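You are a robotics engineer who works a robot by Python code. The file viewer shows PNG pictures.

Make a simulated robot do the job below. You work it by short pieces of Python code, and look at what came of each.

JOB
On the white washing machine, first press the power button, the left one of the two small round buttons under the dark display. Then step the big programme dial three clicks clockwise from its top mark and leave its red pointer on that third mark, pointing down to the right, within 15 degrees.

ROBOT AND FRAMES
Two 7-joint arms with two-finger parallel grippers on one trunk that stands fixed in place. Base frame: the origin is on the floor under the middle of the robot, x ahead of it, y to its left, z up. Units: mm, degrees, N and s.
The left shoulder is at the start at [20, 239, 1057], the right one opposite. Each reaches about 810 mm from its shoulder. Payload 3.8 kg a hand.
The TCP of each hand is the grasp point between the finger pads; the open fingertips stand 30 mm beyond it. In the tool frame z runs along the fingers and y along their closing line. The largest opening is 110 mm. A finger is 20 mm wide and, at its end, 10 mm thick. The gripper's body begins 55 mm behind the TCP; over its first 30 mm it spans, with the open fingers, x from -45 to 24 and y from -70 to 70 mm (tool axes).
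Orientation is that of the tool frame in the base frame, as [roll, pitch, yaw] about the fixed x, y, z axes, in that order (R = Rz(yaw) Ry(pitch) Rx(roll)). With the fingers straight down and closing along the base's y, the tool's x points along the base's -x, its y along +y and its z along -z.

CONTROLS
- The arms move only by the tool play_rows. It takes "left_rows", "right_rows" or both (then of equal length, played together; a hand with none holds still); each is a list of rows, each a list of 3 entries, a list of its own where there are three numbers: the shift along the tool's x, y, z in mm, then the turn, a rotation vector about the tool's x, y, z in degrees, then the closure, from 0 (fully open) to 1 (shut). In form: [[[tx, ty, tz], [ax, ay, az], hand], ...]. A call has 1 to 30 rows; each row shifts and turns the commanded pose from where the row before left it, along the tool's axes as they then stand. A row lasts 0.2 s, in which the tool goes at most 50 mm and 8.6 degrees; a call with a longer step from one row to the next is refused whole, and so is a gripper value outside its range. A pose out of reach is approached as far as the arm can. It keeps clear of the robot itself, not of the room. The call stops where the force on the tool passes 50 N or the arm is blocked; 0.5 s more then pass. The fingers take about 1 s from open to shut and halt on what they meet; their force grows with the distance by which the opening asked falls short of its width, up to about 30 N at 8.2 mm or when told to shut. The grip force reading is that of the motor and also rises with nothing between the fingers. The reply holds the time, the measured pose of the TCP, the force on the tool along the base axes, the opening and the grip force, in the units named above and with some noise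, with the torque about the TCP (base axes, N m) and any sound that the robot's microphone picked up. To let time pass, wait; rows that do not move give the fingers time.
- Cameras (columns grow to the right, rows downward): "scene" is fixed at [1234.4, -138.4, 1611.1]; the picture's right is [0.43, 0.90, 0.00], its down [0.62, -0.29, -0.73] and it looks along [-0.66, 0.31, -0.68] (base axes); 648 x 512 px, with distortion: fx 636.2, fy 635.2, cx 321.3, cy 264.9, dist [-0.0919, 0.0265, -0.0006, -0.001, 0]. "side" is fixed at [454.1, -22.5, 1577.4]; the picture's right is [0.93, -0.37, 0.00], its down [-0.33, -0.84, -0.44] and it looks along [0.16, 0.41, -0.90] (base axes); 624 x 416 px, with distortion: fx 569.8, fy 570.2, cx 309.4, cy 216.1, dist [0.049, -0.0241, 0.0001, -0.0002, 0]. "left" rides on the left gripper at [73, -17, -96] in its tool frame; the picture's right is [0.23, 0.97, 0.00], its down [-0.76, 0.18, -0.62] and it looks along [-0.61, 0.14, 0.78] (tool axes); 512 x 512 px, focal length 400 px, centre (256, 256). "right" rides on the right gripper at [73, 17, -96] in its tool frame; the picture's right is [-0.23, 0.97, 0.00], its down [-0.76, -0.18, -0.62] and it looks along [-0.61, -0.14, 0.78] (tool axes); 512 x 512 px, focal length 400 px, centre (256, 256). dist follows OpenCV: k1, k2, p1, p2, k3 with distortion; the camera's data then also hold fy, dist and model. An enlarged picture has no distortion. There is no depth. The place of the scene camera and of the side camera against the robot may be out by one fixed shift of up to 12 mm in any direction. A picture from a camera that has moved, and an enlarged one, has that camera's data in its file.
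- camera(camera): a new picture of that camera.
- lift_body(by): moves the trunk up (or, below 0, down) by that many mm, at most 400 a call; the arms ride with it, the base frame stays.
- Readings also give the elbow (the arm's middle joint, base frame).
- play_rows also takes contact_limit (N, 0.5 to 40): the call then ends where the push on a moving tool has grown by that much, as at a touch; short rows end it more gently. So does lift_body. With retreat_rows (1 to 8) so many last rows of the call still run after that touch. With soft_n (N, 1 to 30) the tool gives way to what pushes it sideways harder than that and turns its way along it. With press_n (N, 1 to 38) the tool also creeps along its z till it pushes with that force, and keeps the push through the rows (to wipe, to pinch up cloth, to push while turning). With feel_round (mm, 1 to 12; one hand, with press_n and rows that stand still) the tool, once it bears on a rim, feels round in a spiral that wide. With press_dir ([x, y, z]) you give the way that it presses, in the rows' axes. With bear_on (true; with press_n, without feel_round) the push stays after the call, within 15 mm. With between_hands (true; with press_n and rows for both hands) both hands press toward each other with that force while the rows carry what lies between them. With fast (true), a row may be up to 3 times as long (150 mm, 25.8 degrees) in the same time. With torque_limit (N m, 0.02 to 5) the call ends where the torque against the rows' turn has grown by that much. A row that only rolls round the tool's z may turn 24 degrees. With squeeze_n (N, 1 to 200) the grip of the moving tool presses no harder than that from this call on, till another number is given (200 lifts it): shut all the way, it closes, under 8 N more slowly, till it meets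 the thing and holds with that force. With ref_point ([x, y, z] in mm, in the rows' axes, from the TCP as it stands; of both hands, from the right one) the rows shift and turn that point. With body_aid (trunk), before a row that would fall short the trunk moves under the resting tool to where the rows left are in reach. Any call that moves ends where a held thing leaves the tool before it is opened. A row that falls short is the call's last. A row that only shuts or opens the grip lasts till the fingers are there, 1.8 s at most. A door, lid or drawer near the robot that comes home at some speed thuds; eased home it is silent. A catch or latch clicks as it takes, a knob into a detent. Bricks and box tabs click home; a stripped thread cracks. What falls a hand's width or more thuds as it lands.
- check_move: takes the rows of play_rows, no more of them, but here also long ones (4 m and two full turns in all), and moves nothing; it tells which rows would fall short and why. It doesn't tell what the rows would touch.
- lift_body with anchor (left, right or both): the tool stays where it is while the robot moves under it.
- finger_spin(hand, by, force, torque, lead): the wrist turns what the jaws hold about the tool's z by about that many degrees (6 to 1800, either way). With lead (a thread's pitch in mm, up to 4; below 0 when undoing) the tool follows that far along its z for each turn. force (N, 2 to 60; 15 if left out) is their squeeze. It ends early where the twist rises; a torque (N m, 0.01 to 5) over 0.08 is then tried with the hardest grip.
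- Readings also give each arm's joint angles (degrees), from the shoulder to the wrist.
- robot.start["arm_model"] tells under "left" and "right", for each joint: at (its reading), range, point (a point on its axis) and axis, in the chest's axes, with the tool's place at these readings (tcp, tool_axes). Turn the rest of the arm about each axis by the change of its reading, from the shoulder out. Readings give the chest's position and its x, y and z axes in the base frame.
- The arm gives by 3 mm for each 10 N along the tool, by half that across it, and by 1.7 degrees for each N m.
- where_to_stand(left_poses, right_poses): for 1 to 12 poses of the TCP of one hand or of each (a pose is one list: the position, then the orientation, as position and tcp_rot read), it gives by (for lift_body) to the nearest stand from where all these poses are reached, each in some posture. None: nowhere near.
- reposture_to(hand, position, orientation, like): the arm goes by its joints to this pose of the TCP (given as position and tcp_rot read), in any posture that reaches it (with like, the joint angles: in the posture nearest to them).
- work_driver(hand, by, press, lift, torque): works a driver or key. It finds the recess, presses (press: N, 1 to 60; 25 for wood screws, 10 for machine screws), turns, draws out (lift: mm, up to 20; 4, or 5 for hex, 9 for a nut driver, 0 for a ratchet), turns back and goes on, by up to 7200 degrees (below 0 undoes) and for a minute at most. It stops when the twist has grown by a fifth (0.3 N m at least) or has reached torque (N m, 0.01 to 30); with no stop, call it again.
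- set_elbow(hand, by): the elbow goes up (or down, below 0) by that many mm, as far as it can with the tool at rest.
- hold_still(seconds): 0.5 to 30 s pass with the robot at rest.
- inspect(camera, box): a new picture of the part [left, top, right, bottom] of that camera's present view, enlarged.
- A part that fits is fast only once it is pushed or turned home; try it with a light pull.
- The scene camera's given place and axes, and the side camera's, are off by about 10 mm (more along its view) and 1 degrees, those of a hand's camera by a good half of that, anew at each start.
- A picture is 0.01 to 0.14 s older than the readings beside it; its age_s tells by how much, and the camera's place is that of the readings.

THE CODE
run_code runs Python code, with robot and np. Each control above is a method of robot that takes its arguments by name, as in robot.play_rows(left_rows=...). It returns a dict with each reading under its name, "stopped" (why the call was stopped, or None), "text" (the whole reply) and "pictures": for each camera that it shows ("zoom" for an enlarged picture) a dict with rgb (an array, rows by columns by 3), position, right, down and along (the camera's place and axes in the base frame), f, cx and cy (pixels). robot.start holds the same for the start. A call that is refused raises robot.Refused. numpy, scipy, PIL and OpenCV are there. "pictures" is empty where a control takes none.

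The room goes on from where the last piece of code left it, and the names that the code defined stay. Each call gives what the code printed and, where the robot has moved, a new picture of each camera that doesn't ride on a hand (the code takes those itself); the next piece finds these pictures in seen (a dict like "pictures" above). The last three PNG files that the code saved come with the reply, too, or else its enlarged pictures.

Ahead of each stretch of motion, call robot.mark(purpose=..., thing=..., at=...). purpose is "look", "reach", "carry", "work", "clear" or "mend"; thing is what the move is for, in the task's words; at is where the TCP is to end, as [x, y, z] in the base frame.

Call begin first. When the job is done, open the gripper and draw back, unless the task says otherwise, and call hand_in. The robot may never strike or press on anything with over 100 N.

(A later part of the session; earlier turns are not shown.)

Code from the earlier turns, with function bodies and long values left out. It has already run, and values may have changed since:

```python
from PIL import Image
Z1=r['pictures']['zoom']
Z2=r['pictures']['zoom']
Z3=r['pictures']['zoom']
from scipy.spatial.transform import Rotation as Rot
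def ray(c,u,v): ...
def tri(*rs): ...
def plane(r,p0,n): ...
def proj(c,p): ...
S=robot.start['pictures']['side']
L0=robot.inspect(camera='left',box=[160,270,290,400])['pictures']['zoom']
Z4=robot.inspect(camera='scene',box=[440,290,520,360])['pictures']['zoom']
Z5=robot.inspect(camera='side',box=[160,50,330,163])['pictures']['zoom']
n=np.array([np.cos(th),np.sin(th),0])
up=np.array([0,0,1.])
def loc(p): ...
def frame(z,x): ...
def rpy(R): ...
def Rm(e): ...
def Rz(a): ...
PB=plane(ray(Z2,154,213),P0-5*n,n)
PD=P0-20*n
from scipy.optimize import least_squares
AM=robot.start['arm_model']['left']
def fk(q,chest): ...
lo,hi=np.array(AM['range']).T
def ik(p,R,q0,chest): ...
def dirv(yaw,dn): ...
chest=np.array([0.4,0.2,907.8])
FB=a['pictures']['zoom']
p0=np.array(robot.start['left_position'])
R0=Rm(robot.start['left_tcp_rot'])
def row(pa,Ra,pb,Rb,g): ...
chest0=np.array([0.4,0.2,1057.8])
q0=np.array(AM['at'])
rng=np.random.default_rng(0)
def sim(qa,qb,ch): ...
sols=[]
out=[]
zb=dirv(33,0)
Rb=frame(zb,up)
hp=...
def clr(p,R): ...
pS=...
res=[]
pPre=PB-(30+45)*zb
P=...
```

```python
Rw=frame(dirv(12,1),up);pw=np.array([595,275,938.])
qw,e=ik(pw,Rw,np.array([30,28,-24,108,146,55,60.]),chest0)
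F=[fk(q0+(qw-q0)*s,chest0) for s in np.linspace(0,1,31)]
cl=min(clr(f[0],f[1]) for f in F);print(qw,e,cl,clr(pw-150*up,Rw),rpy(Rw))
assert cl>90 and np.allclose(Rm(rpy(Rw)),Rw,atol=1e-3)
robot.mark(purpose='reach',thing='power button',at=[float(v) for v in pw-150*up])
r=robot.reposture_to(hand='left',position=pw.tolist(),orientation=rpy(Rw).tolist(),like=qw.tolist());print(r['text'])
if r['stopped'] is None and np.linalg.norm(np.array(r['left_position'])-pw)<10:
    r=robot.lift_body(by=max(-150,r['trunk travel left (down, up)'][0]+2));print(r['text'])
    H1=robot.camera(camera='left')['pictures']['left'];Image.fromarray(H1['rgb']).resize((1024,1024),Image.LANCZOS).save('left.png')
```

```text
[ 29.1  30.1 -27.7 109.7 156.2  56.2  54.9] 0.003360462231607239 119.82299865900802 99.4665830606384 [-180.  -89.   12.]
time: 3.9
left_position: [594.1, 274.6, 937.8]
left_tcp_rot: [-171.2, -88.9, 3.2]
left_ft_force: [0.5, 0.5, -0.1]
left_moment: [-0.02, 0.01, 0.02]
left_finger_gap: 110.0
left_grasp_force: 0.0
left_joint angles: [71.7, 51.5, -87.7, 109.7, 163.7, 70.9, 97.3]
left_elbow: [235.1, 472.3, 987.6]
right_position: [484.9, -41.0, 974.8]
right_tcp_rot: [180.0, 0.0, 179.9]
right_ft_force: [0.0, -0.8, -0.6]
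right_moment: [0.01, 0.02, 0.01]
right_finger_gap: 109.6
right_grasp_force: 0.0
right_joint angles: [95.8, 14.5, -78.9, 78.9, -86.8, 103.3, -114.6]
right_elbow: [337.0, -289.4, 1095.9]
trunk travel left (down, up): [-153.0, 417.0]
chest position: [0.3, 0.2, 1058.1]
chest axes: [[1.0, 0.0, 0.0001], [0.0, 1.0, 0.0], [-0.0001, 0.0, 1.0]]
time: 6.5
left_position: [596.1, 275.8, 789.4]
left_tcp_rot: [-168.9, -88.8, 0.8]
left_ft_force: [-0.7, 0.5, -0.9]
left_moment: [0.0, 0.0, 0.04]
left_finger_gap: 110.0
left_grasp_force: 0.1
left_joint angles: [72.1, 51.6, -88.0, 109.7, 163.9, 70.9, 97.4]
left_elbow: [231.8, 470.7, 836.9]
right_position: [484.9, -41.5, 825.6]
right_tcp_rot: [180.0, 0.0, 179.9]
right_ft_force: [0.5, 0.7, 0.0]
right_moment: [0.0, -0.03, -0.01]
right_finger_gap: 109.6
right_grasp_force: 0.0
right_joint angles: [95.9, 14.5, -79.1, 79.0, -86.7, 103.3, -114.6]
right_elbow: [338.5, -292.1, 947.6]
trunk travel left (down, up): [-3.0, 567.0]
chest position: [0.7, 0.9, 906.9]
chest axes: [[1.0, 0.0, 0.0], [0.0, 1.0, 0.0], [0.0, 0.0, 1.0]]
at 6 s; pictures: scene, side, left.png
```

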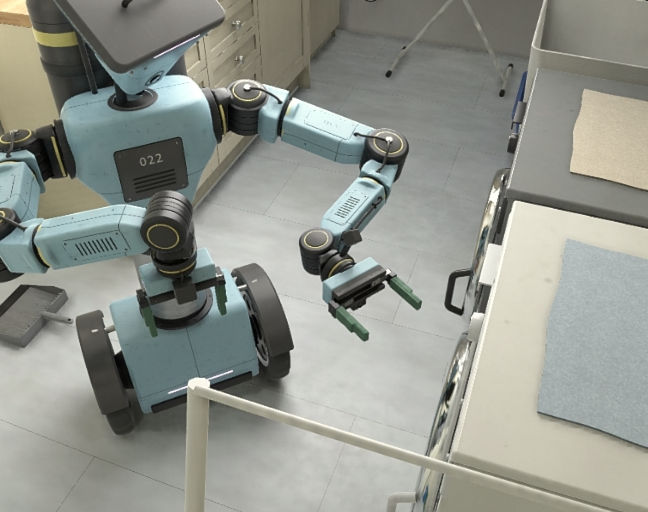

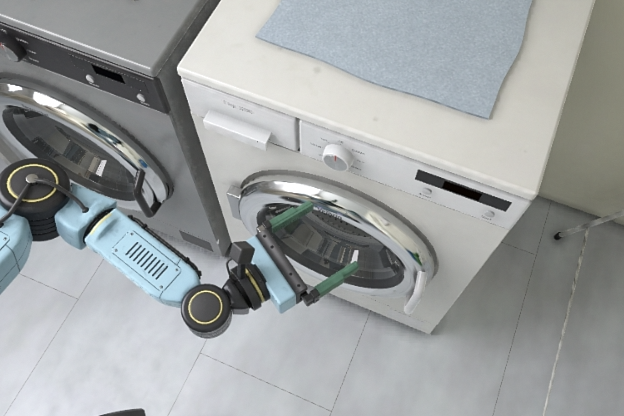

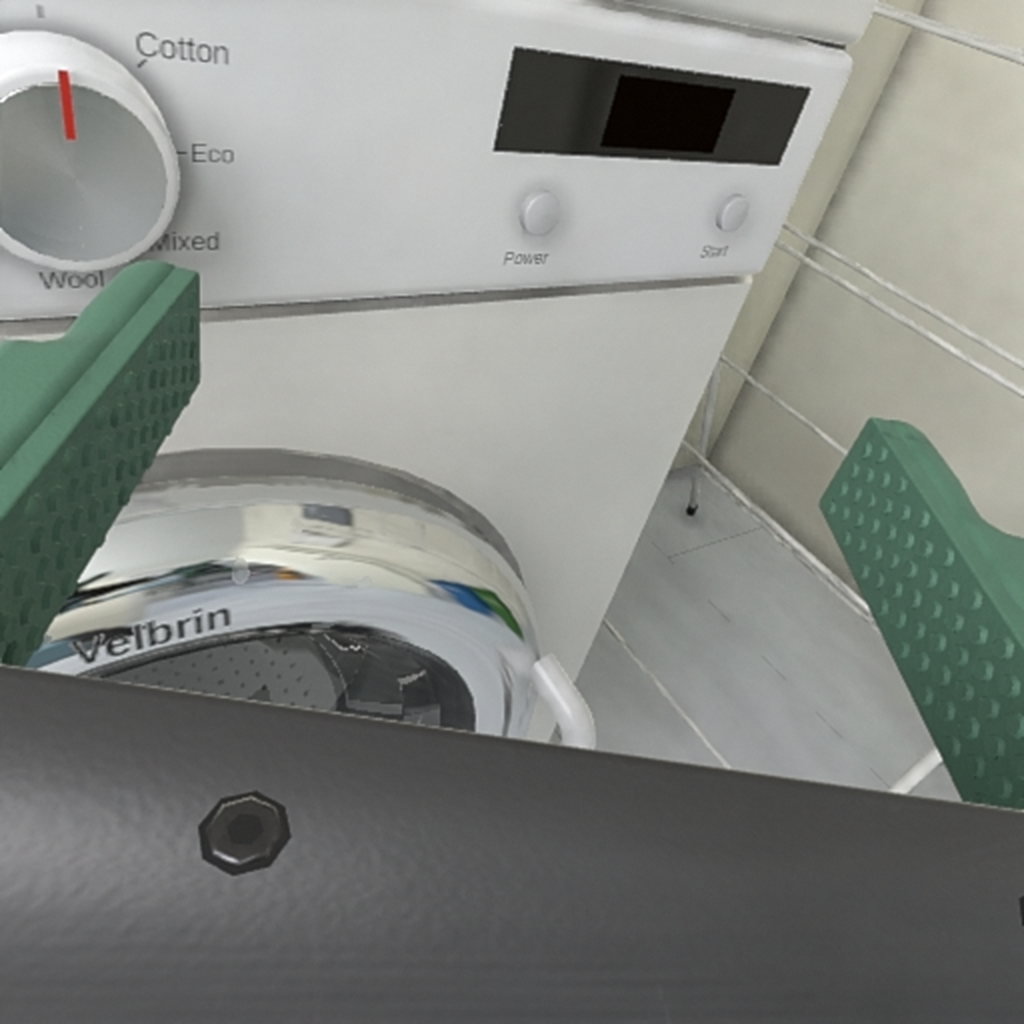

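```python
rW=r
H1b=robot.inspect(camera='left',box=[230,10,360,140])['pictures']['zoom']
H1d=robot.inspect(camera='left',box=[0,0,160,160])['pictures']['zoom']
S1=robot.inspect(camera='side',box=[260,185,395,290])['pictures']['zoom']
pc=np.array(r['left_position']);Rc=Rm(r['left_tcp_rot'])
print({k:v for k,v in H1.items() if k!='rgb'})
for t in ([10,-55,30],[-10,-55,30],[10,55,30],[-10,55,30]): print(t,2*proj(H1,pc+Rc@t),proj(S1,pc+Rc@t))
print('button',2*proj(H1,PB),'dial',2*proj(H1,PD))
```

```text
{'position': array([499.1, 271.6, 866.1]), 'right': array([ 0.2, -1. ,  0.2]), 'down': array([-0.6, -0.3, -0.8]), 'along': array([ 0.8,  0. , -0.6]), 'f': 399.7, 'cx': 256.0, 'cy': 256.0, 'age_s': 0.035}
[10, -55, 30] [198.1 291.2] [281.1  88.2]
[-10, -55, 30] [199.3 393.3] [279.3 111.3]
[10, 55, 30] [805.9 419.6] [448.  309.7]
[-10, 55, 30] [761.2 502.2] [442.6 329.3]
button [524.4 187.1] dial [ 37.7 163.4]
at 6 s; pictures: 078_zoom.png, 079_zoom.png, 080_zoom.png
```

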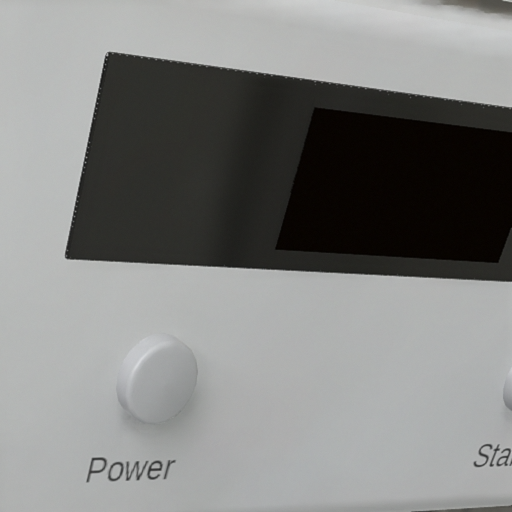

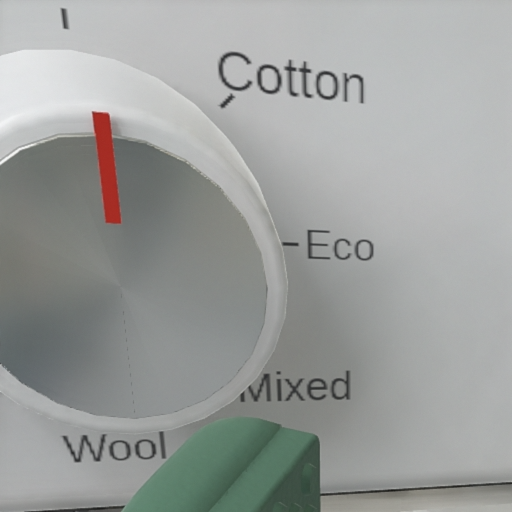

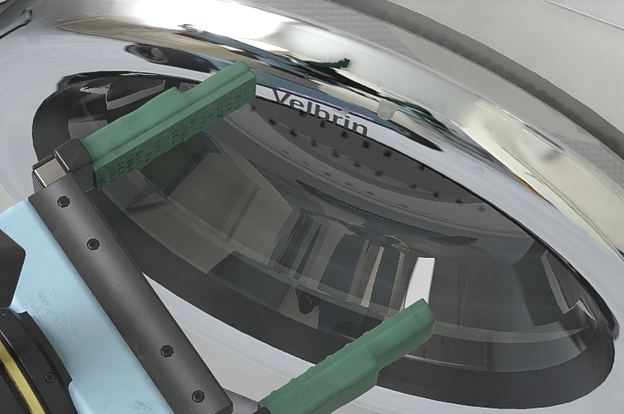

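```python
FL=robot.inspect(camera='left',box=[30,110,130,210])['pictures']['zoom']
FR=robot.inspect(camera='left',box=[390,190,490,290])['pictures']['zoom']
C1=robot.inspect(camera='scene',box=[325,265,435,352])['pictures']['zoom']
```

```text
at 6 s; pictures: 081_zoom.png, 082_zoom.png, 083_zoom.png
```

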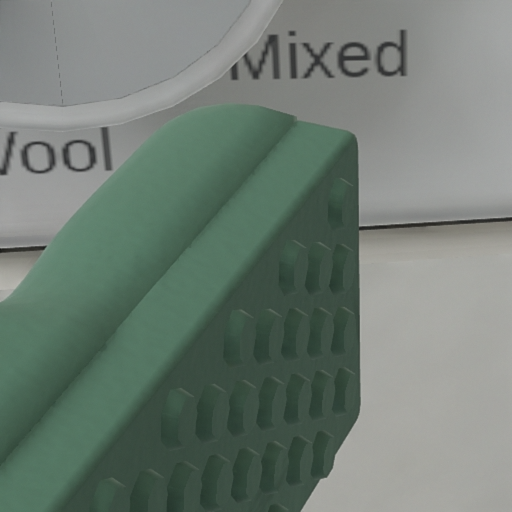

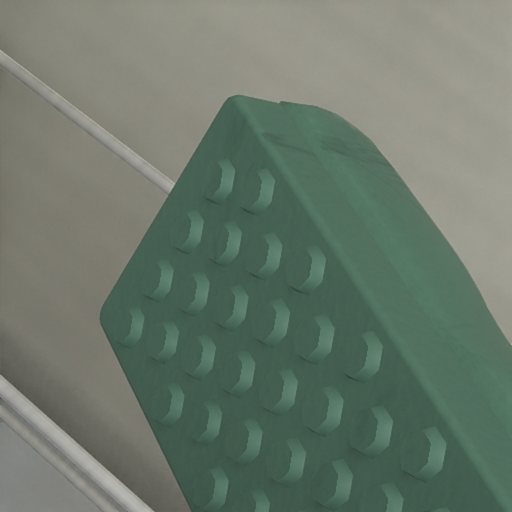

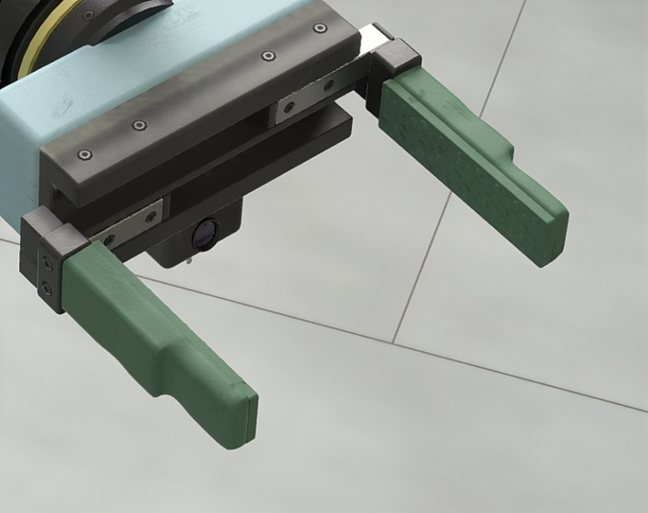

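```python
H1f=H1
obs={ # name: [(camname, pic, u, v)]
'redo':[('s',Z1,286.5,182),('h',L0,176,271),('h',H1d,101,113),('c',Z4,261,190)],
'redi':[('s',Z1,285.5,201),('h',L0,181,233),('h',H1d,113,223)],
'dial':[('s',Z1,285.5,211),('h',L0,186,213),('h',H1d,121,287)],
'off':[('s',Z1,306,134),('h',L0,215,325),('h',H1d,65,19)],
'cot':[('s',Z1,355,164),('h',L0,161,325),('h',H1d,227,101)],
'eco':[('s',Z1,370,198),('h',H1d,290,244)],
'spin':[('s',Z1,258,128.5),('h',L0,274,278)],
'rinse':[('s',Z1,237,149.5),('h',L0,301,214)],
'TL':[('s',Z2,120,121),('h',H1b,106,52)],
'BL':[('s',Z2,106,161),('h',H1b,65,259)],
'iTL':[('s',Z2,230,169),('h',H1b,315,108)],
'iBL':[('s',Z2,218,198),('h',H1b,276,248)],
'iBR':[('s',Z2,367,252),('h',H1b,498,262)],
'TR':[('s',Z2,506,259),('h',H1,405,43.5)],
'BR':[('s',Z2,480,296),('h',H1,390,82.5)],
'btn':[('s',Z2,154,213),('h',H1b,163,384)],
'clothL':[('s',S,256.5,36.5),('c',Z3,484,100)],
'clothR':[('s',S,489,118.5),('c',Z3,435,394)],
'spot':[('s',Z1,445,37),('c',Z3,381,240)],
'spot2':[('s',Z5,577,71),('c',Z3,452,170)],
}
fobs=[('h',FL,358,132,pc,Rc,(1,-1)),('h',FL,360,413,pc,Rc,(-1,-1)),('h',FR,232,94,pc,Rc,(1,1)),('h',FR,98,318,pc,Rc,(-1,1)),
('s',S1,254,68,pc,Rc,(1,-1)),('s',S1,254,97,pc,Rc,(-1,-1)),('s',S1,422,297,pc,Rc,(1,1)),
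('c',C1,553,219,pc,Rc,(1,-1)),('c',C1,542,269,pc,Rc,(-1,-1)),('c',C1,258,393,pc,Rc,(1,1)),('c',C1,255,438,pc,Rc,(-1,1)),
('c',FB,465,334,p0,R0,(-1,1)),('c',FB,432,303,p0,R0,(1,1)),('c',FB,151,414,p0,R0,(-1,-1))]
def cproj(c,e,p):
    A=np.array([c['right'],c['down'],c['along']]);q=Rot.from_rotvec(np.radians(e[3:])).as_matrix()@(A@(p-c['position'])-e[:3])
    return q[:2]/q[2]
def nrm(c,u,v):
    o,d=ray(c,u,v);A=np.array([c['right'],c['down'],c['along']]);q=A@d;return q[:2]/q[2]
def bundle():
    names=list(obs);X0=np.array([tri(*[ray(o[1],o[2],o[3]) for o in obs[k]])[0] for k in names])
    O=[(i,o[0],o[1],nrm(*o[1:4])) for i,k in enumerate(names) for o in obs[k]]
    FO=[(o[0],o[1],nrm(*o[1:4]),*o[4:]) for o in fobs]
    def f(x):
        E={'h':x[:6],'s':x[6:12],'c':x[12:18]};fg=x[18:21];X=x[21:].reshape(-1,3)
        r=[E['h']/[4,4,7,.5,.5,.5],E['s']/[9,9,14,.8,.8,.8],E['c']/[9,9,14,.8,.8,.8],(fg-[10,55.5,30])/[1,1,1]]
        for i,k,c,m in O: r.append((cproj(c,E[k],X[i])-m)/(0.002 if k=='h' else 0.0008))
        for k,c,m,p,R,sg in FO: r.append((cproj(c,E[k],p+R@(fg*[sg[0],sg[1],1]))-m)/(0.003 if k=='h' else 0.0012))
        return np.concatenate(r)
    s=least_squares(f,np.r_[np.zeros(18),10,55.5,30,X0.ravel()])
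    sd=np.sqrt(np.diag(np.linalg.inv(s.jac.T@s.jac)))
    print('cost',s.cost,len(s.fun)-len(s.x));print(s.x[:6],s.x[6:12],s.x[12:18],s.x[18:21])
    X=dict(zip(names,s.x[21:].reshape(-1,3)))
    for i,k in enumerate(names): print(k,X[k],loc(X[k]),sd[21+3*i:24+3*i])
    return X,s.x
X,xx=bundle()
```

```text
cost 11.372794636846303 60
[-7.2 -0.2 11.   0.  -0.5  0.1] [  5.5   2.5 -17.8   0.2  -0.2   0.1] [ 1.8  5.4 -4.4 -0.   0.4  0.4] [ 9.9 56.4 29.7]
redo [679.8 403.9 799.3] [  8.5  12.8 -14. ] [1.  0.7 0.6]
redi [679.8 403.8 784.9] [  8.5  -1.6 -14.1] [1.3 0.9 0.8]
dial [680.8 404.5 775.4] [  8.8 -11.1 -12.9] [1.3 0.9 0.8]
off [694.5 418.5 805.5] [ 8.4 19.   6.7] [1.3 0.9 0.7]
cot [709.8 403.6 796.8] [29.8 10.3  7. ] [1.4 0.8 0.7]
eco [715.9 397.3 775.6] [ 38.6 -10.9   6.9] [1.5 0.9 0.9]
spin [679.5 433.3 797. ] [-12.6  10.5   6.4] [1.5 1.2 1.7]
rinse [673.2 439.5 775.7] [-21.4 -10.8   6.3] [1.6 1.2 1.8]
TL [787.6 326.2 811.9] [139.6  25.4   8. ] [1.7 0.7 0.8]
BL [787.8 326.1 780.1] [139.8  -6.4   8. ] [1.7 0.7 0.9]
iTL [818.6 293.3 808.2] [184.7  21.7   6.9] [1.8 0.7 0.9]
iBL [819.2 293.3 784.4] [185.2  -2.1   7.3] [1.9 0.7 1. ]
iBR [861.3 250.7 784.6] [245.1  -1.9   7.3] [2.1 0.9 1.1]
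TR [894.  219.7 812.5] [290.1  26.    8.7] [2.3 1.  1.1]
BR [893.8 218.9 781.5] [290.5  -5.    8. ] [2.4 1.1 1.2]
btn [803.2 306.  759.9] [164.9 -26.6   4.9] [1.9 0.7 1.1]
clothL [632.  639.3 853.6] [-192.5   67.1  117.6] [1.5 2.4 2.2]
clothR [912.2 347.  854.9] [212.3  68.4 111.1] [1.4 1.4 2.3]
spot [749.8 414.7 849.8] [50.1 63.3 43.3] [1.1 1.2 1.7]
spot2 [702.  539.2 850.2] [-72.1  63.7  96.9] [1.2 1.7 1.8]
at 6 s; pictures: none, as the robot has not moved
```

```python
th=np.radians(45.0); n=np.array([np.cos(th),np.sin(th),0]); rt=np.array([np.sin(th),-np.cos(th),0])
PB=X['btn'].copy();PD=X['dial'].copy()
def ease(N): s=np.linspace(0,1,N+1)[1:];return 0.5*(s*s*(3-2*s))+0.5*(0.5-0.5*np.cos(np.pi*s))
def seg(pa,Ra,pb,Rb,N):
    rv=Rot.from_matrix(Ra.T@Rb).as_rotvec()
    return [(pa+(pb-pa)*s,Ra@Rot.from_rotvec(rv*s).as_matrix()) for s in ease(N)]
def rows_of(pa,Ra,poses,g):
    out=[]
    for i,(p,R) in enumerate(poses):
        out.append(row(pa,Ra,p,R,g[i] if hasattr(g,'__len__') else g));pa,Ra=p,R
    return out
tipc=np.array([2,-8,30.])
for yaw,dn in ((32,4),(30,4),(28,4),(26,4),(24,4),(22,4)):
    R=frame(dirv(yaw,dn),up);pp=PB-R@tipc
    rows=rows_of(pc,Rc,seg(pc,Rc,pp-25*n,R,9)+[(pp,R),(pp+6*n,R),(pp+12*n,R)],1)
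    print(yaw,dn,np.linalg.norm(pp+8*n-190*R[:,2]-[20.7,239.7,907]).round(),robot.check_move(left_rows=rows)['text'])
```

```text
32 4 623.0 every row is in reach
30 4 618.0 every row is in reach
28 4 614.0 every row is in reach
26 4 610.0 every row is in reach
24 4 606.0 every row is in reach
22 4 603.0 every row is in reach
at 6 s; pictures: scene, side
```

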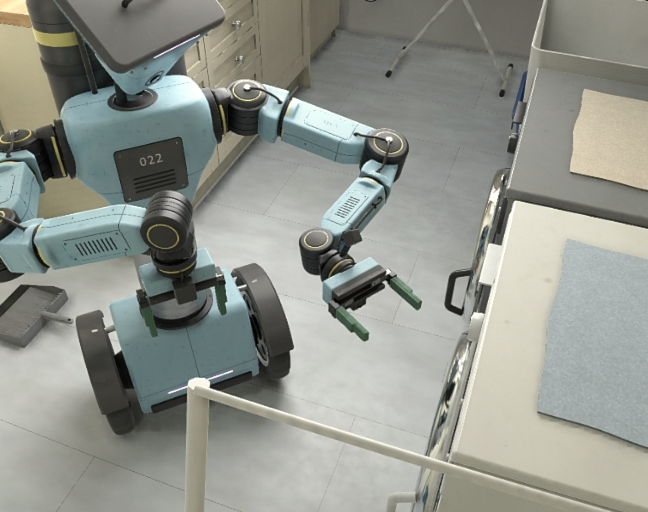

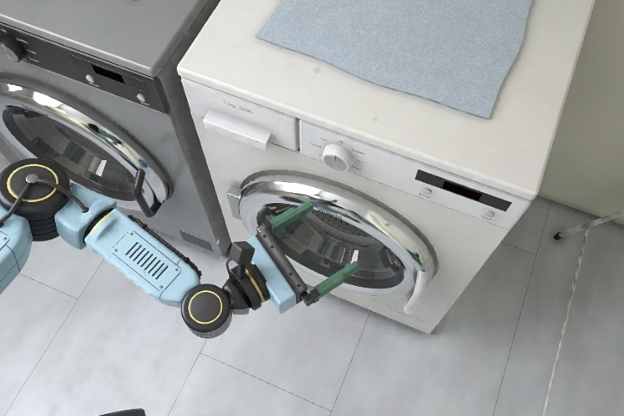

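```python
Rp=frame(dirv(28,4),up);pp=PB-Rp@tipc
rows=rows_of(pc,Rc,seg(pc,Rc,pp-20*n,Rp,9),[.2,.4,.6,.8,1,1,1,1,1])
robot.mark(purpose='reach',thing='power button',at=(pp-20*n).tolist())
r=robot.play_rows(left_rows=rows)
def show(r): print('\n'.join(l for l in r['text'].split('\n') if not l.startswith('right_') and not l.startswith('chest axes')))
show(r);print(pp-20*n)
H2=robot.inspect(camera='left',box=[130,30,400,300])['pictures']['zoom']
S2=robot.inspect(camera='side',box=[380,150,500,230])['pictures']['zoom']
C2=robot.inspect(camera='scene',box=[390,360,500,447])['pictures']['zoom']
```

```text
time: 8.8
left_position: [765.4, 269.2, 758.4]
left_tcp_rot: [177.7, -86.0, 30.6]
left_ft_force: [0.9, 0.2, -0.6]
left_moment: [-0.02, 0.0, 0.02]
left_finger_gap: 0.0
left_grasp_force: 23.7
left_joint angles: [65.6, 12.5, -58.0, 44.4, 150.0, 53.4, 87.4]
left_elbow: [318.6, 281.3, 788.7]
left joints allow a turn about the tool's z of: [270.0, -100.0]
trunk travel left (down, up): [-3.0, 567.0]
chest position: [0.7, 0.8, 907.2]
[766.3 270.7 760. ]
at 9 s; pictures: scene, side, 092_zoom.png, 093_zoom.png, 094_zoom.png
```

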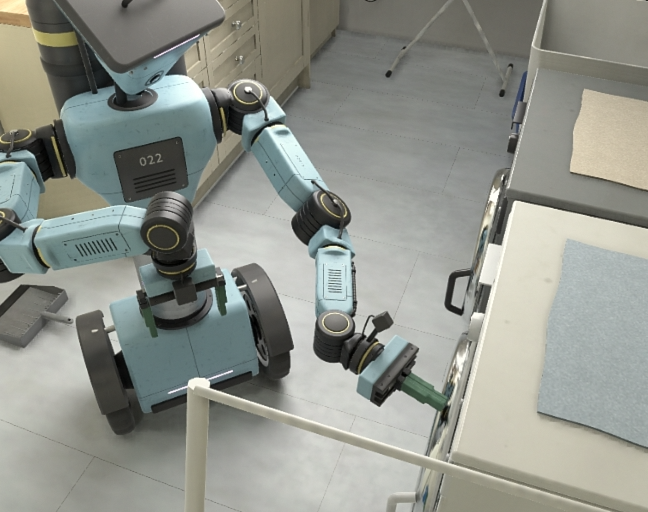

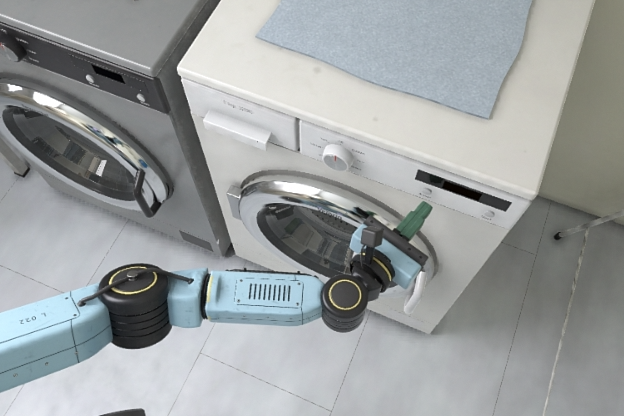

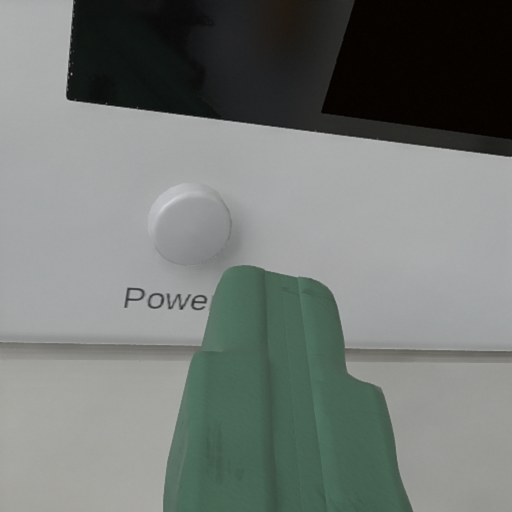

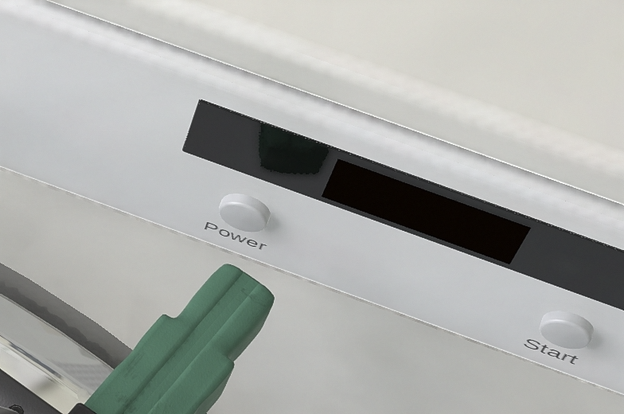

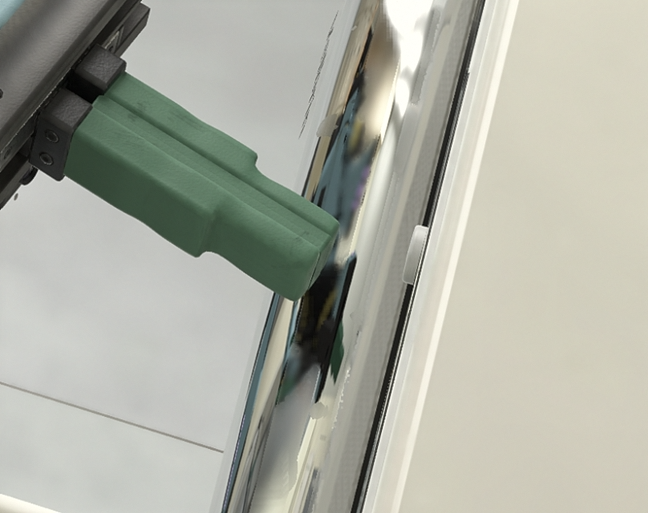

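```python
pc2=np.array(r['left_position']);Rc2=Rm(r['left_tcp_rot'])
obs['btn']+=[('h',H2,191,231),('s',S2,243,215),('c',C2,408,254)]
obs['BL']+=[('h',H2,66,99),('s',S2,182,151)]
obs['iBL']+=[('h',H2,321,112),('s',S2,322,198)]
fobs+=[('h',H2,283,274,pc2,Rc2,(1,0)),('s',S2,252,276,pc2,Rc2,(1,0))]
X,xx=bundle()
tp=pc2+Rc2@tipc;d=X['btn']-tp;print('to button rt,up,n',d@rt,d@up,d@n)
```

```text
cost 23.593626715547003 78
[-5.5 -0.1 12.2 -0.1 -0.1  0.2] [ 9.8  4.2 -7.8  0.1  0.1  0.3] [10.9  9.8  1.7 -0.3  0.8  0.3] [ 9.7 55.8 29.6]
redo [678.6 402.6 799.6] [  8.4  13.1 -15.9] [0.7 0.6 0.5]
redi [678.1 402.3 785.5] [  8.4  -1.  -16.4] [1.  0.7 0.7]
dial [679.1 402.9 776.1] [  8.6 -10.4 -15.3] [1.  0.8 0.8]
off [692.6 416.9 805.9] [ 8.3 19.4  4.2] [1.  0.8 0.6]
cot [707.7 402.1 797.3] [29.4 10.8  4.4] [1.  0.7 0.7]
eco [713.8 396.1 776.3] [ 38.  -10.2   4.5] [1.2 0.8 0.8]
spin [677.6 431.4 797.8] [-12.6  11.3   3.8] [1.2 1.  1.6]
rinse [671.3 437.5 776.8] [-21.3  -9.7   3.7] [1.3 1.1 1.8]
TL [785.1 326.2 811.9] [137.8  25.4   5.4] [1.1 0.6 0.7]
BL [784.8 326.2 780.6] [137.6  -5.9   5.3] [0.9 0.6 0.5]
iTL [815.9 294.  808.1] [182.3  21.6   4.4] [1.2 0.7 0.7]
iBL [816.1 294.2 784.5] [182.3  -2.    4.7] [1.  0.5 0.5]
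iBR [858.2 252.2 784.8] [241.8  -1.7   4.8] [1.3 0.7 0.8]
TR [890.7 221.7 812.1] [286.4  25.6   6.3] [1.4 0.8 0.8]
BR [890.4 221.1 781.5] [286.6  -5.    5.6] [1.5 0.8 0.9]
btn [800.5 306.8 760.1] [162.4 -26.4   2.7] [0.8 0.5 0.5]
clothL [630.2 636.6 852.4] [-191.2   65.9  115.4] [1.2 2.1 2. ]
clothR [909.4 348.7 852. ] [209.8  65.5 109.2] [1.  1.1 1.5]
spot [747.9 414.5 848.3] [49.1 61.8 41.6] [0.8 1.1 1.4]
spot2 [700.  537.8 848.7] [-72.   62.2  94.9] [0.9 1.5 1.6]
to button rt,up,n -2.7449359082669575 1.769404158396469 20.377037774059318
at 9 s; pictures: none, as the robot has not moved
```

```python
PB=X['btn'].copy();PD=X['dial'].copy()
lat=-3.4*rt+1.8*up
steps=[4*n+.3*lat,4.5*n+.3*lat,4.5*n+.25*lat,3.5*n+.15*lat,2*n]+[1.5*n]*7+[-6*n,-12*n,-8*n]
rows=[[(Rc2.T@s).tolist(),[0,0,0],1] for s in steps]
robot.mark(purpose='work',thing='power button',at=(pc2+lat+24*n).tolist())
r=robot.play_rows(left_rows=rows,contact_limit=10,retreat_rows=3);show(r);print(r['stopped'])
print((np.array(r['left_position'])-pc2)@np.c_[rt,up,n])
H3=robot.camera(camera='left')['pictures']['left'];Image.fromarray(H3['rgb']).resize((1024,1024),Image.LANCZOS).save('left.png')
S3=robot.inspect(camera='side',box=[380,150,500,230])['pictures']['zoom'];Image.fromarray(S3['rgb']).save('s3.png')
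```

```text
time: 12.4
left_position: [758.8, 269.6, 762.3]
left_tcp_rot: [177.3, -86.0, 31.1]
left_ft_force: [-0.5, 0.2, -0.5]
left_moment: [-0.01, 0.0, 0.0]
left_finger_gap: 0.0
left_grasp_force: 23.6
left_joint angles: [61.0, 11.1, -45.8, 48.5, 143.1, 52.6, 80.4]
left_elbow: [308.2, 279.3, 767.8]
left joints allow a turn about the tool's z of: [260.0, -100.0]
a touch in row 11; it went on from row 13
trunk travel left (down, up): [-3.0, 567.0]
chest position: [-0.4, 0.1, 906.2]
heard: click
None
[-4.9  3.9 -4.4]
at 12 s; pictures: scene, side, left.png, s3.png
```

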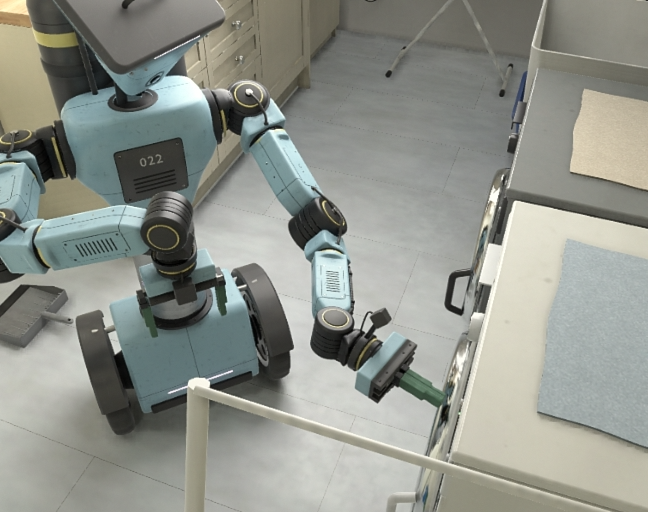

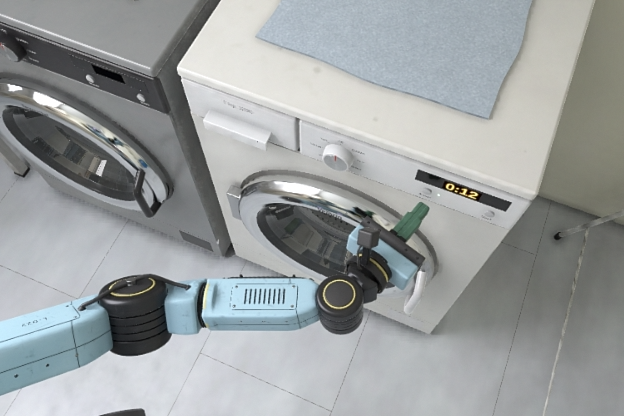

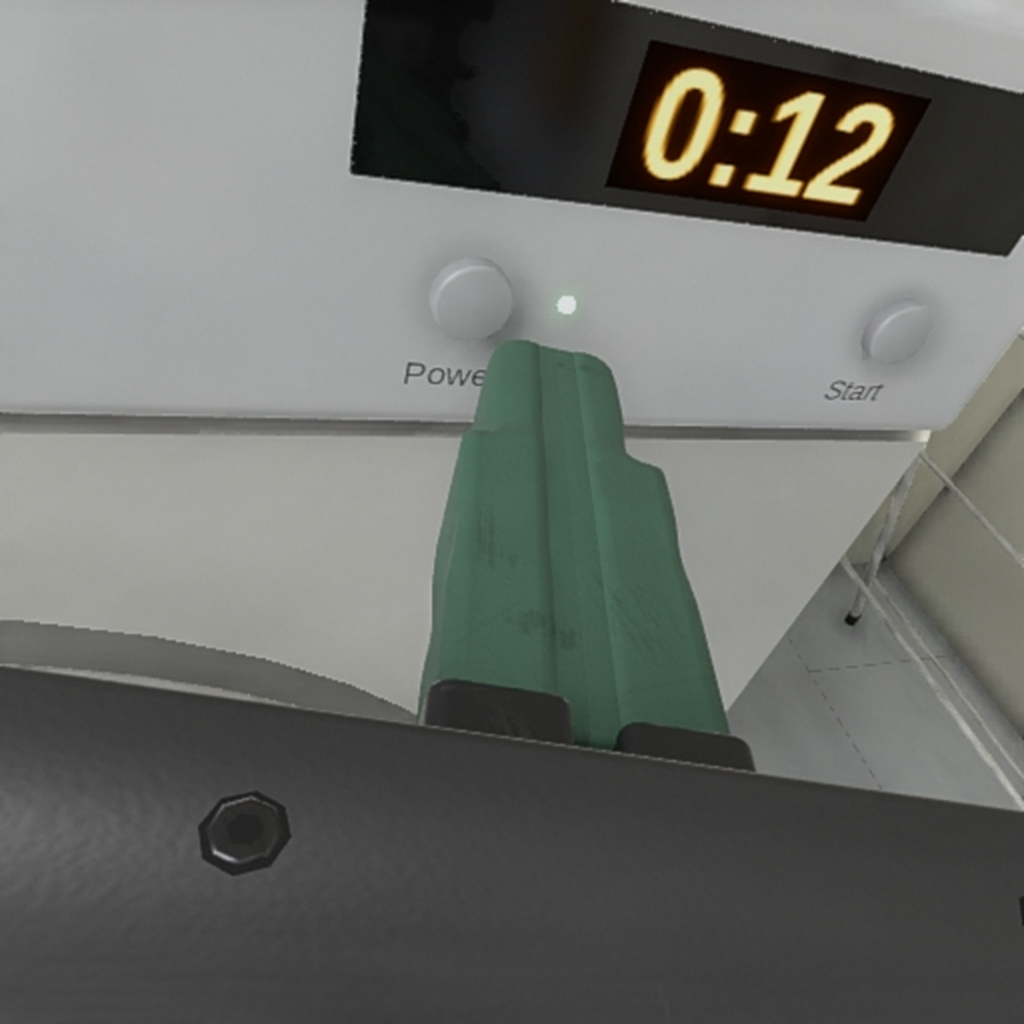

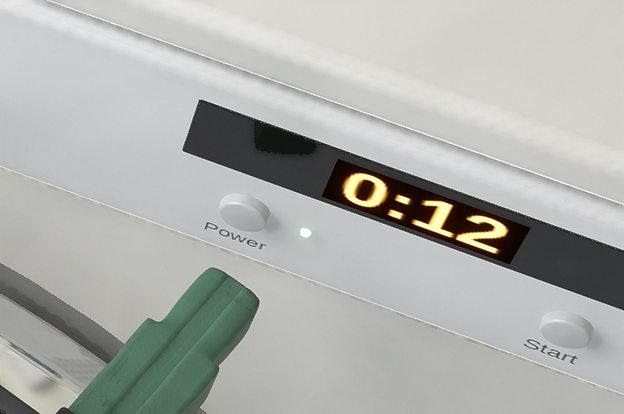

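```python
pc3=np.array(r['left_position']);Rc3=Rm(r['left_tcp_rot'])
Rd=frame(n,up)@Rz(-35)
pre=PD-46*n
N=10
poses=[(p-14*n*np.sin(np.pi*s),R) for (p,R),s in zip(seg(pc3,Rc3,pre,Rd,N),ease(N))]
g=list(np.interp(np.arange(N),[0,7],[1,0.34]))
rows=rows_of(pc3,Rc3,poses,g)
print([round(max((p+R@np.array([x,s*(55*(1-gg)+10),30])-PD)@n for x in(-10,10) for s in(-1,1)),1) for (p,R),gg in zip(poses,g)])
ck=robot.check_move(left_rows=rows+[[[0,0,31],[0,0,0],.34]]+[[[0,0,0],[0,0,15],.34]]*10)['text'];print(ck)
if 'every row' in ck:
    robot.mark(purpose='reach',thing='programme dial',at=pre.tolist())
    r=robot.play_rows(left_rows=rows);show(r);print(pre)
    H4=robot.inspect(camera='left',box=[110,20,410,320])['pictures']['zoom']
    S4=robot.inspect(camera='side',box=[275,125,395,205])['pictures']['zoom']
    C4=robot.inspect(camera='scene',box=[410,280,520,367])['pictures']['zoom']
```

```text
[np.float64(-7.0), np.float64(-9.5), np.float64(-13.8), np.float64(-18.4), np.float64(-21.4), np.float64(-21.9), np.float64(-20.3), np.float64(-18.2), np.float64(-16.6), np.float64(-16.0)]
every row is in reach
time: 14.7
left_position: [647.9, 370.2, 774.7]
left_tcp_rot: [89.7, -54.8, 135.1]
left_ft_force: [-0.1, 0.4, 0.3]
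left_moment: [0.01, 0.0, 0.0]
left_finger_gap: 72.1
left_grasp_force: 0.1
left_joint angles: [42.9, 22.3, -31.7, 80.6, 134.9, 71.9, 105.8]
left_elbow: [245.0, 350.4, 702.1]
left joints allow a turn about the tool's z of: [300.0, -80.0]
trunk travel left (down, up): [-3.0, 567.0]
chest position: [0.4, 1.3, 907.0]
[646.5 370.4 776.1]
at 15 s; pictures: scene, side, 102_zoom.png, 103_zoom.png, 104_zoom.png
```

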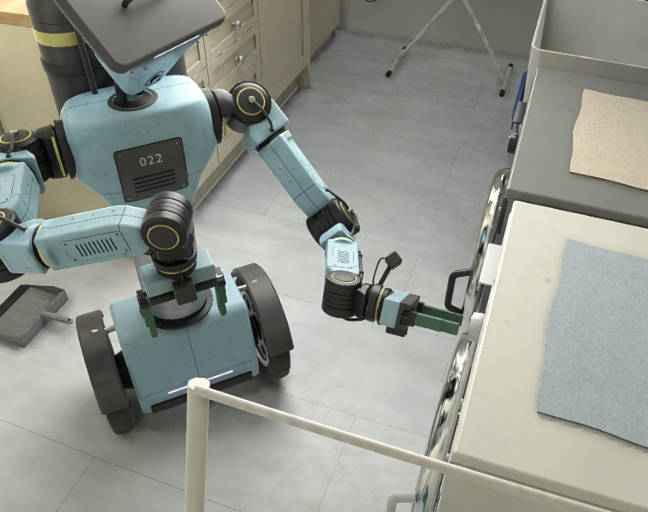

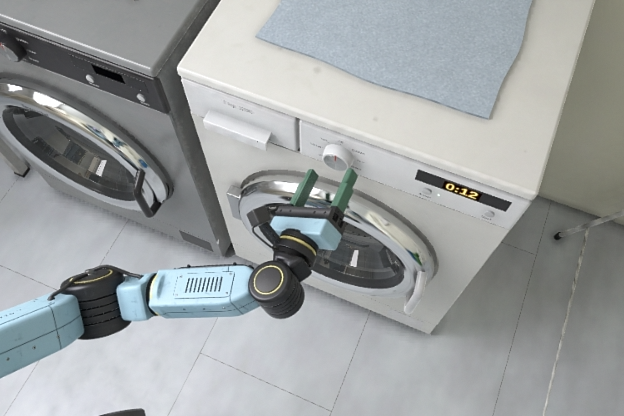

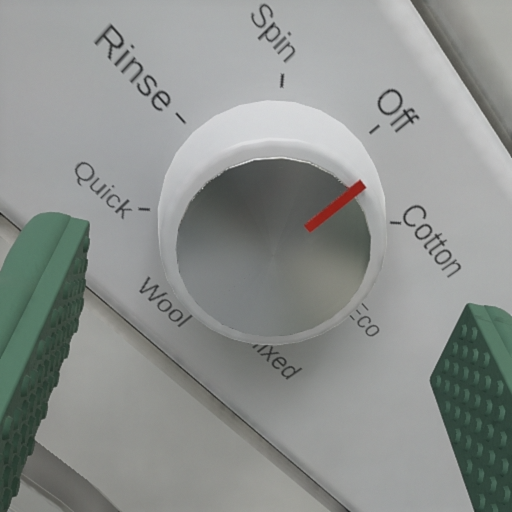

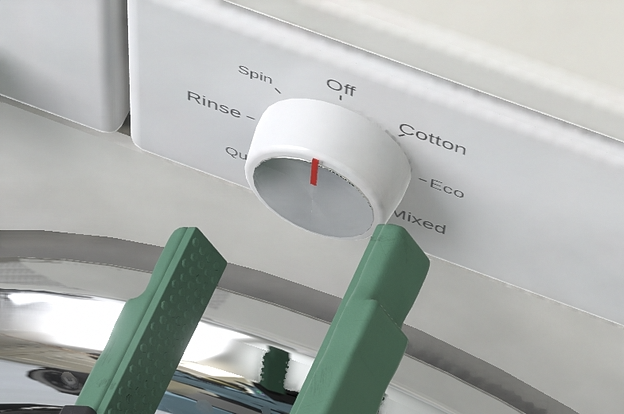

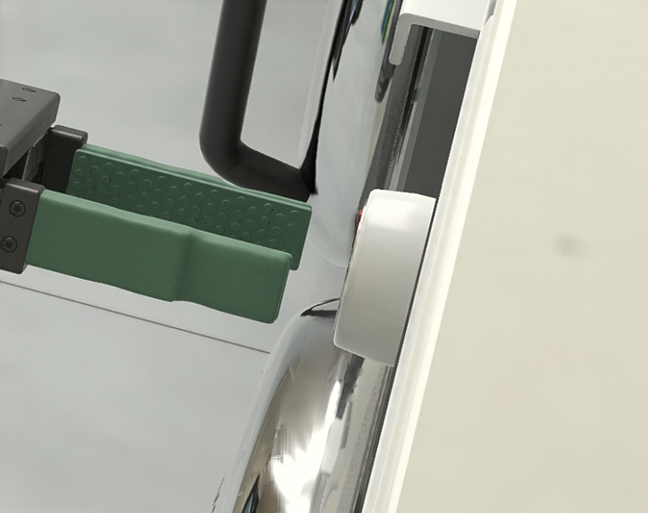

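```python
pc4=np.array(r['left_position']);Rc4=Rm(r['left_tcp_rot'])
obs['redo']+=[('h',H4,363,185)];obs['redi']+=[('h',H4,307,229)];obs['dial']+=[('h',H4,273,255)]
obs['off']+=[('h',H4,375,129)];obs['cot']+=[('h',H4,396,223)];obs['spin']+=[('h',H4,282.5,81)];obs['rinse']+=[('h',H4,181,118)]
X,xx=bundle()
B=np.c_[rt,up,n]
print('dial from tcp',(X['dial']-pc4)@B,'ticks centre',((X['eco']+X['rinse'])/2-pc4)@B,'off',(X['off']-pc4)@B)
print(np.degrees(Rot.from_matrix(Rc4.T@Rd).as_rotvec()))
```

```text
cost 26.11062422863475 92
[-5.6  0.4 11.5 -0.1 -0.1  0.3] [ 9.3  4.5 -8.9  0.1  0.1  0.2] [ 9.2  8.5  0.3 -0.2  0.8  0.3] [ 9.8 55.9 29.2]
redo [678.6 403.1 799.3] [  8.1  12.8 -15.4] [0.6 0.4 0.3]
redi [678.3 403.  785.2] [  8.   -1.3 -15.8] [0.8 0.5 0.4]
dial [679.2 403.5 775.8] [  8.3 -10.7 -14.7] [0.8 0.5 0.4]
off [692.7 417.6 805.8] [ 7.9 19.3  4.7] [0.7 0.5 0.4]
cot [707.9 402.8 797.1] [29.1 10.6  5. ] [0.8 0.5 0.4]
eco [713.9 396.5 776.1] [ 37.8 -10.4   4.7] [1.  0.7 0.7]
spin [678.  432.2 797. ] [-12.9  10.5   4.7] [0.8 0.6 0.4]
rinse [671.6 438.2 776.1] [-21.6 -10.4   4.4] [0.9 0.7 0.5]
TL [785.  326.2 812.2] [137.7  25.7   5.4] [1.  0.6 0.6]
BL [784.7 326.3 780.6] [137.5  -5.9   5.3] [0.7 0.5 0.5]
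iTL [815.7 293.9 808.5] [182.3  22.    4.3] [1.1 0.6 0.6]
iBL [816.1 294.1 784.6] [182.4  -1.9   4.7] [0.9 0.4 0.5]
iBR [858.  252.  785.3] [241.8  -1.2   4.6] [1.2 0.6 0.8]
TR [890.5 221.5 812.8] [286.4  26.3   5.9] [1.3 0.7 0.8]
BR [890.2 220.8 782.1] [286.6  -4.4   5.3] [1.4 0.7 0.8]
btn [800.6 306.8 760. ] [162.5 -26.5   2.7] [0.7 0.4 0.5]
clothL [630.3 637.3 852.5] [-191.6   66.   116. ] [1.1 2.  2. ]
clothR [909.6 348.6 852.2] [210.   65.7 109.3] [0.9 1.1 1.5]
spot [748.  414.7 848.4] [49.  61.9 41.8] [0.7 1.1 1.4]
spot2 [700.2 538.2 848.9] [-72.2  62.4  95.3] [0.9 1.5 1.6]
dial from tcp [-1.4  1.1 45.7] ticks centre [-1.6  1.4 65. ] off [-1.8 31.1 65.2]
[ 0.2 -0.1  0.2]
at 15 s; pictures: none, as the robot has not moved
```

```python
pg=pc4-1.5*rt+1.2*up+31*n
rows=rows_of(pc4,Rc4,seg(pc4,Rc4,pg,Rc4,5),[.34,.34,.36,.40,.44])+[[[0,0,0],[0,0,0],1]]
robot.mark(purpose='reach',thing='programme dial',at=pg.tolist())
r=robot.play_rows(left_rows=rows,squeeze_n=20);show(r);print(pg,(np.array(r['left_position'])-pg)@B)
H5=robot.inspect(camera='left',box=[110,40,410,340])['pictures']['zoom']
S5=robot.inspect(camera='side',box=[275,125,395,205])['pictures']['zoom']
```

```text
time: 16.7
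left_position: [669.7, 393.0, 777.5]
left_tcp_rot: [89.7, -54.7, 134.8]
left_ft_force: [-0.4, 0.5, 0.3]
left_moment: [-0.01, 0.03, -0.02]
left_finger_gap: 50.5
left_grasp_force: 17.9
left_joint angles: [45.6, 22.6, -30.5, 74.4, 135.4, 67.1, 107.1]
left_elbow: [257.4, 348.9, 713.1]
left joints allow a turn about the tool's z of: [300.0, -80.0]
trunk travel left (down, up): [-3.0, 567.0]
chest position: [0.3, 1.4, 907.0]
[668.8 393.2 775.9] [0.8 1.6 0.5]
at 17 s; pictures: scene, side, 107_zoom.png, 108_zoom.png
```

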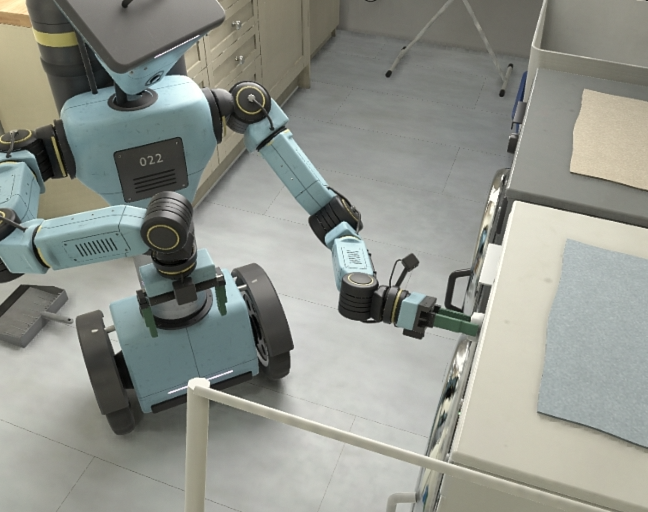

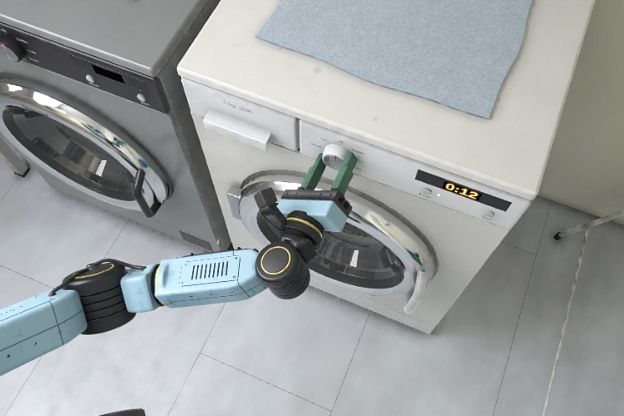

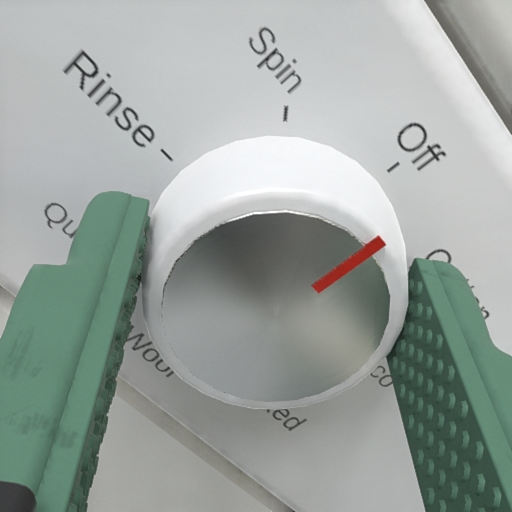

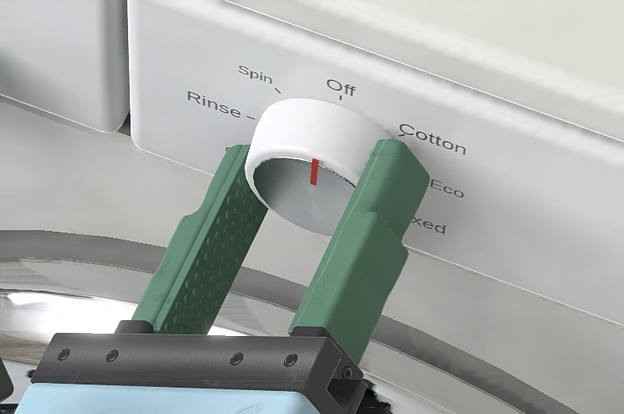

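```python
an=[4,8]+[11.1]*10+[8,4]
print(sum(an))
robot.mark(purpose='work',thing='programme dial',at=pg.tolist())
r=robot.play_rows(left_rows=[[[0,0,0],[0,0,a],1] for a in an],torque_limit=1.0);show(r);print(r['stopped'])
H6=robot.inspect(camera='left',box=[110,40,410,340])['pictures']['zoom']
S6=robot.inspect(camera='side',box=[275,125,395,205])['pictures']['zoom']
print(np.degrees(Rot.from_matrix(Rc4.T@Rm(r['left_tcp_rot'])).as_rotvec()))
```

```text
135.0
time: 19.9
left_position: [670.1, 392.6, 777.2]
left_tcp_rot: [-90.2, 10.1, -45.7]
left_ft_force: [4.1, 0.0, 4.2]
left_moment: [0.0, -0.02, -0.03]
left_finger_gap: 50.4
left_grasp_force: 17.5
left_joint angles: [54.8, 32.0, -52.0, 74.7, 149.1, 75.1, -17.5]
left_elbow: [261.5, 390.3, 754.6]
left joints allow a turn about the tool's z of: [170.0, -220.0]
trunk travel left (down, up): [-3.0, 567.0]
chest position: [0.9, -0.5, 906.3]
heard: click, click, click
None
[ -0.8  -0.  135.3]
at 20 s; pictures: scene, side, 111_zoom.png, 112_zoom.png
```

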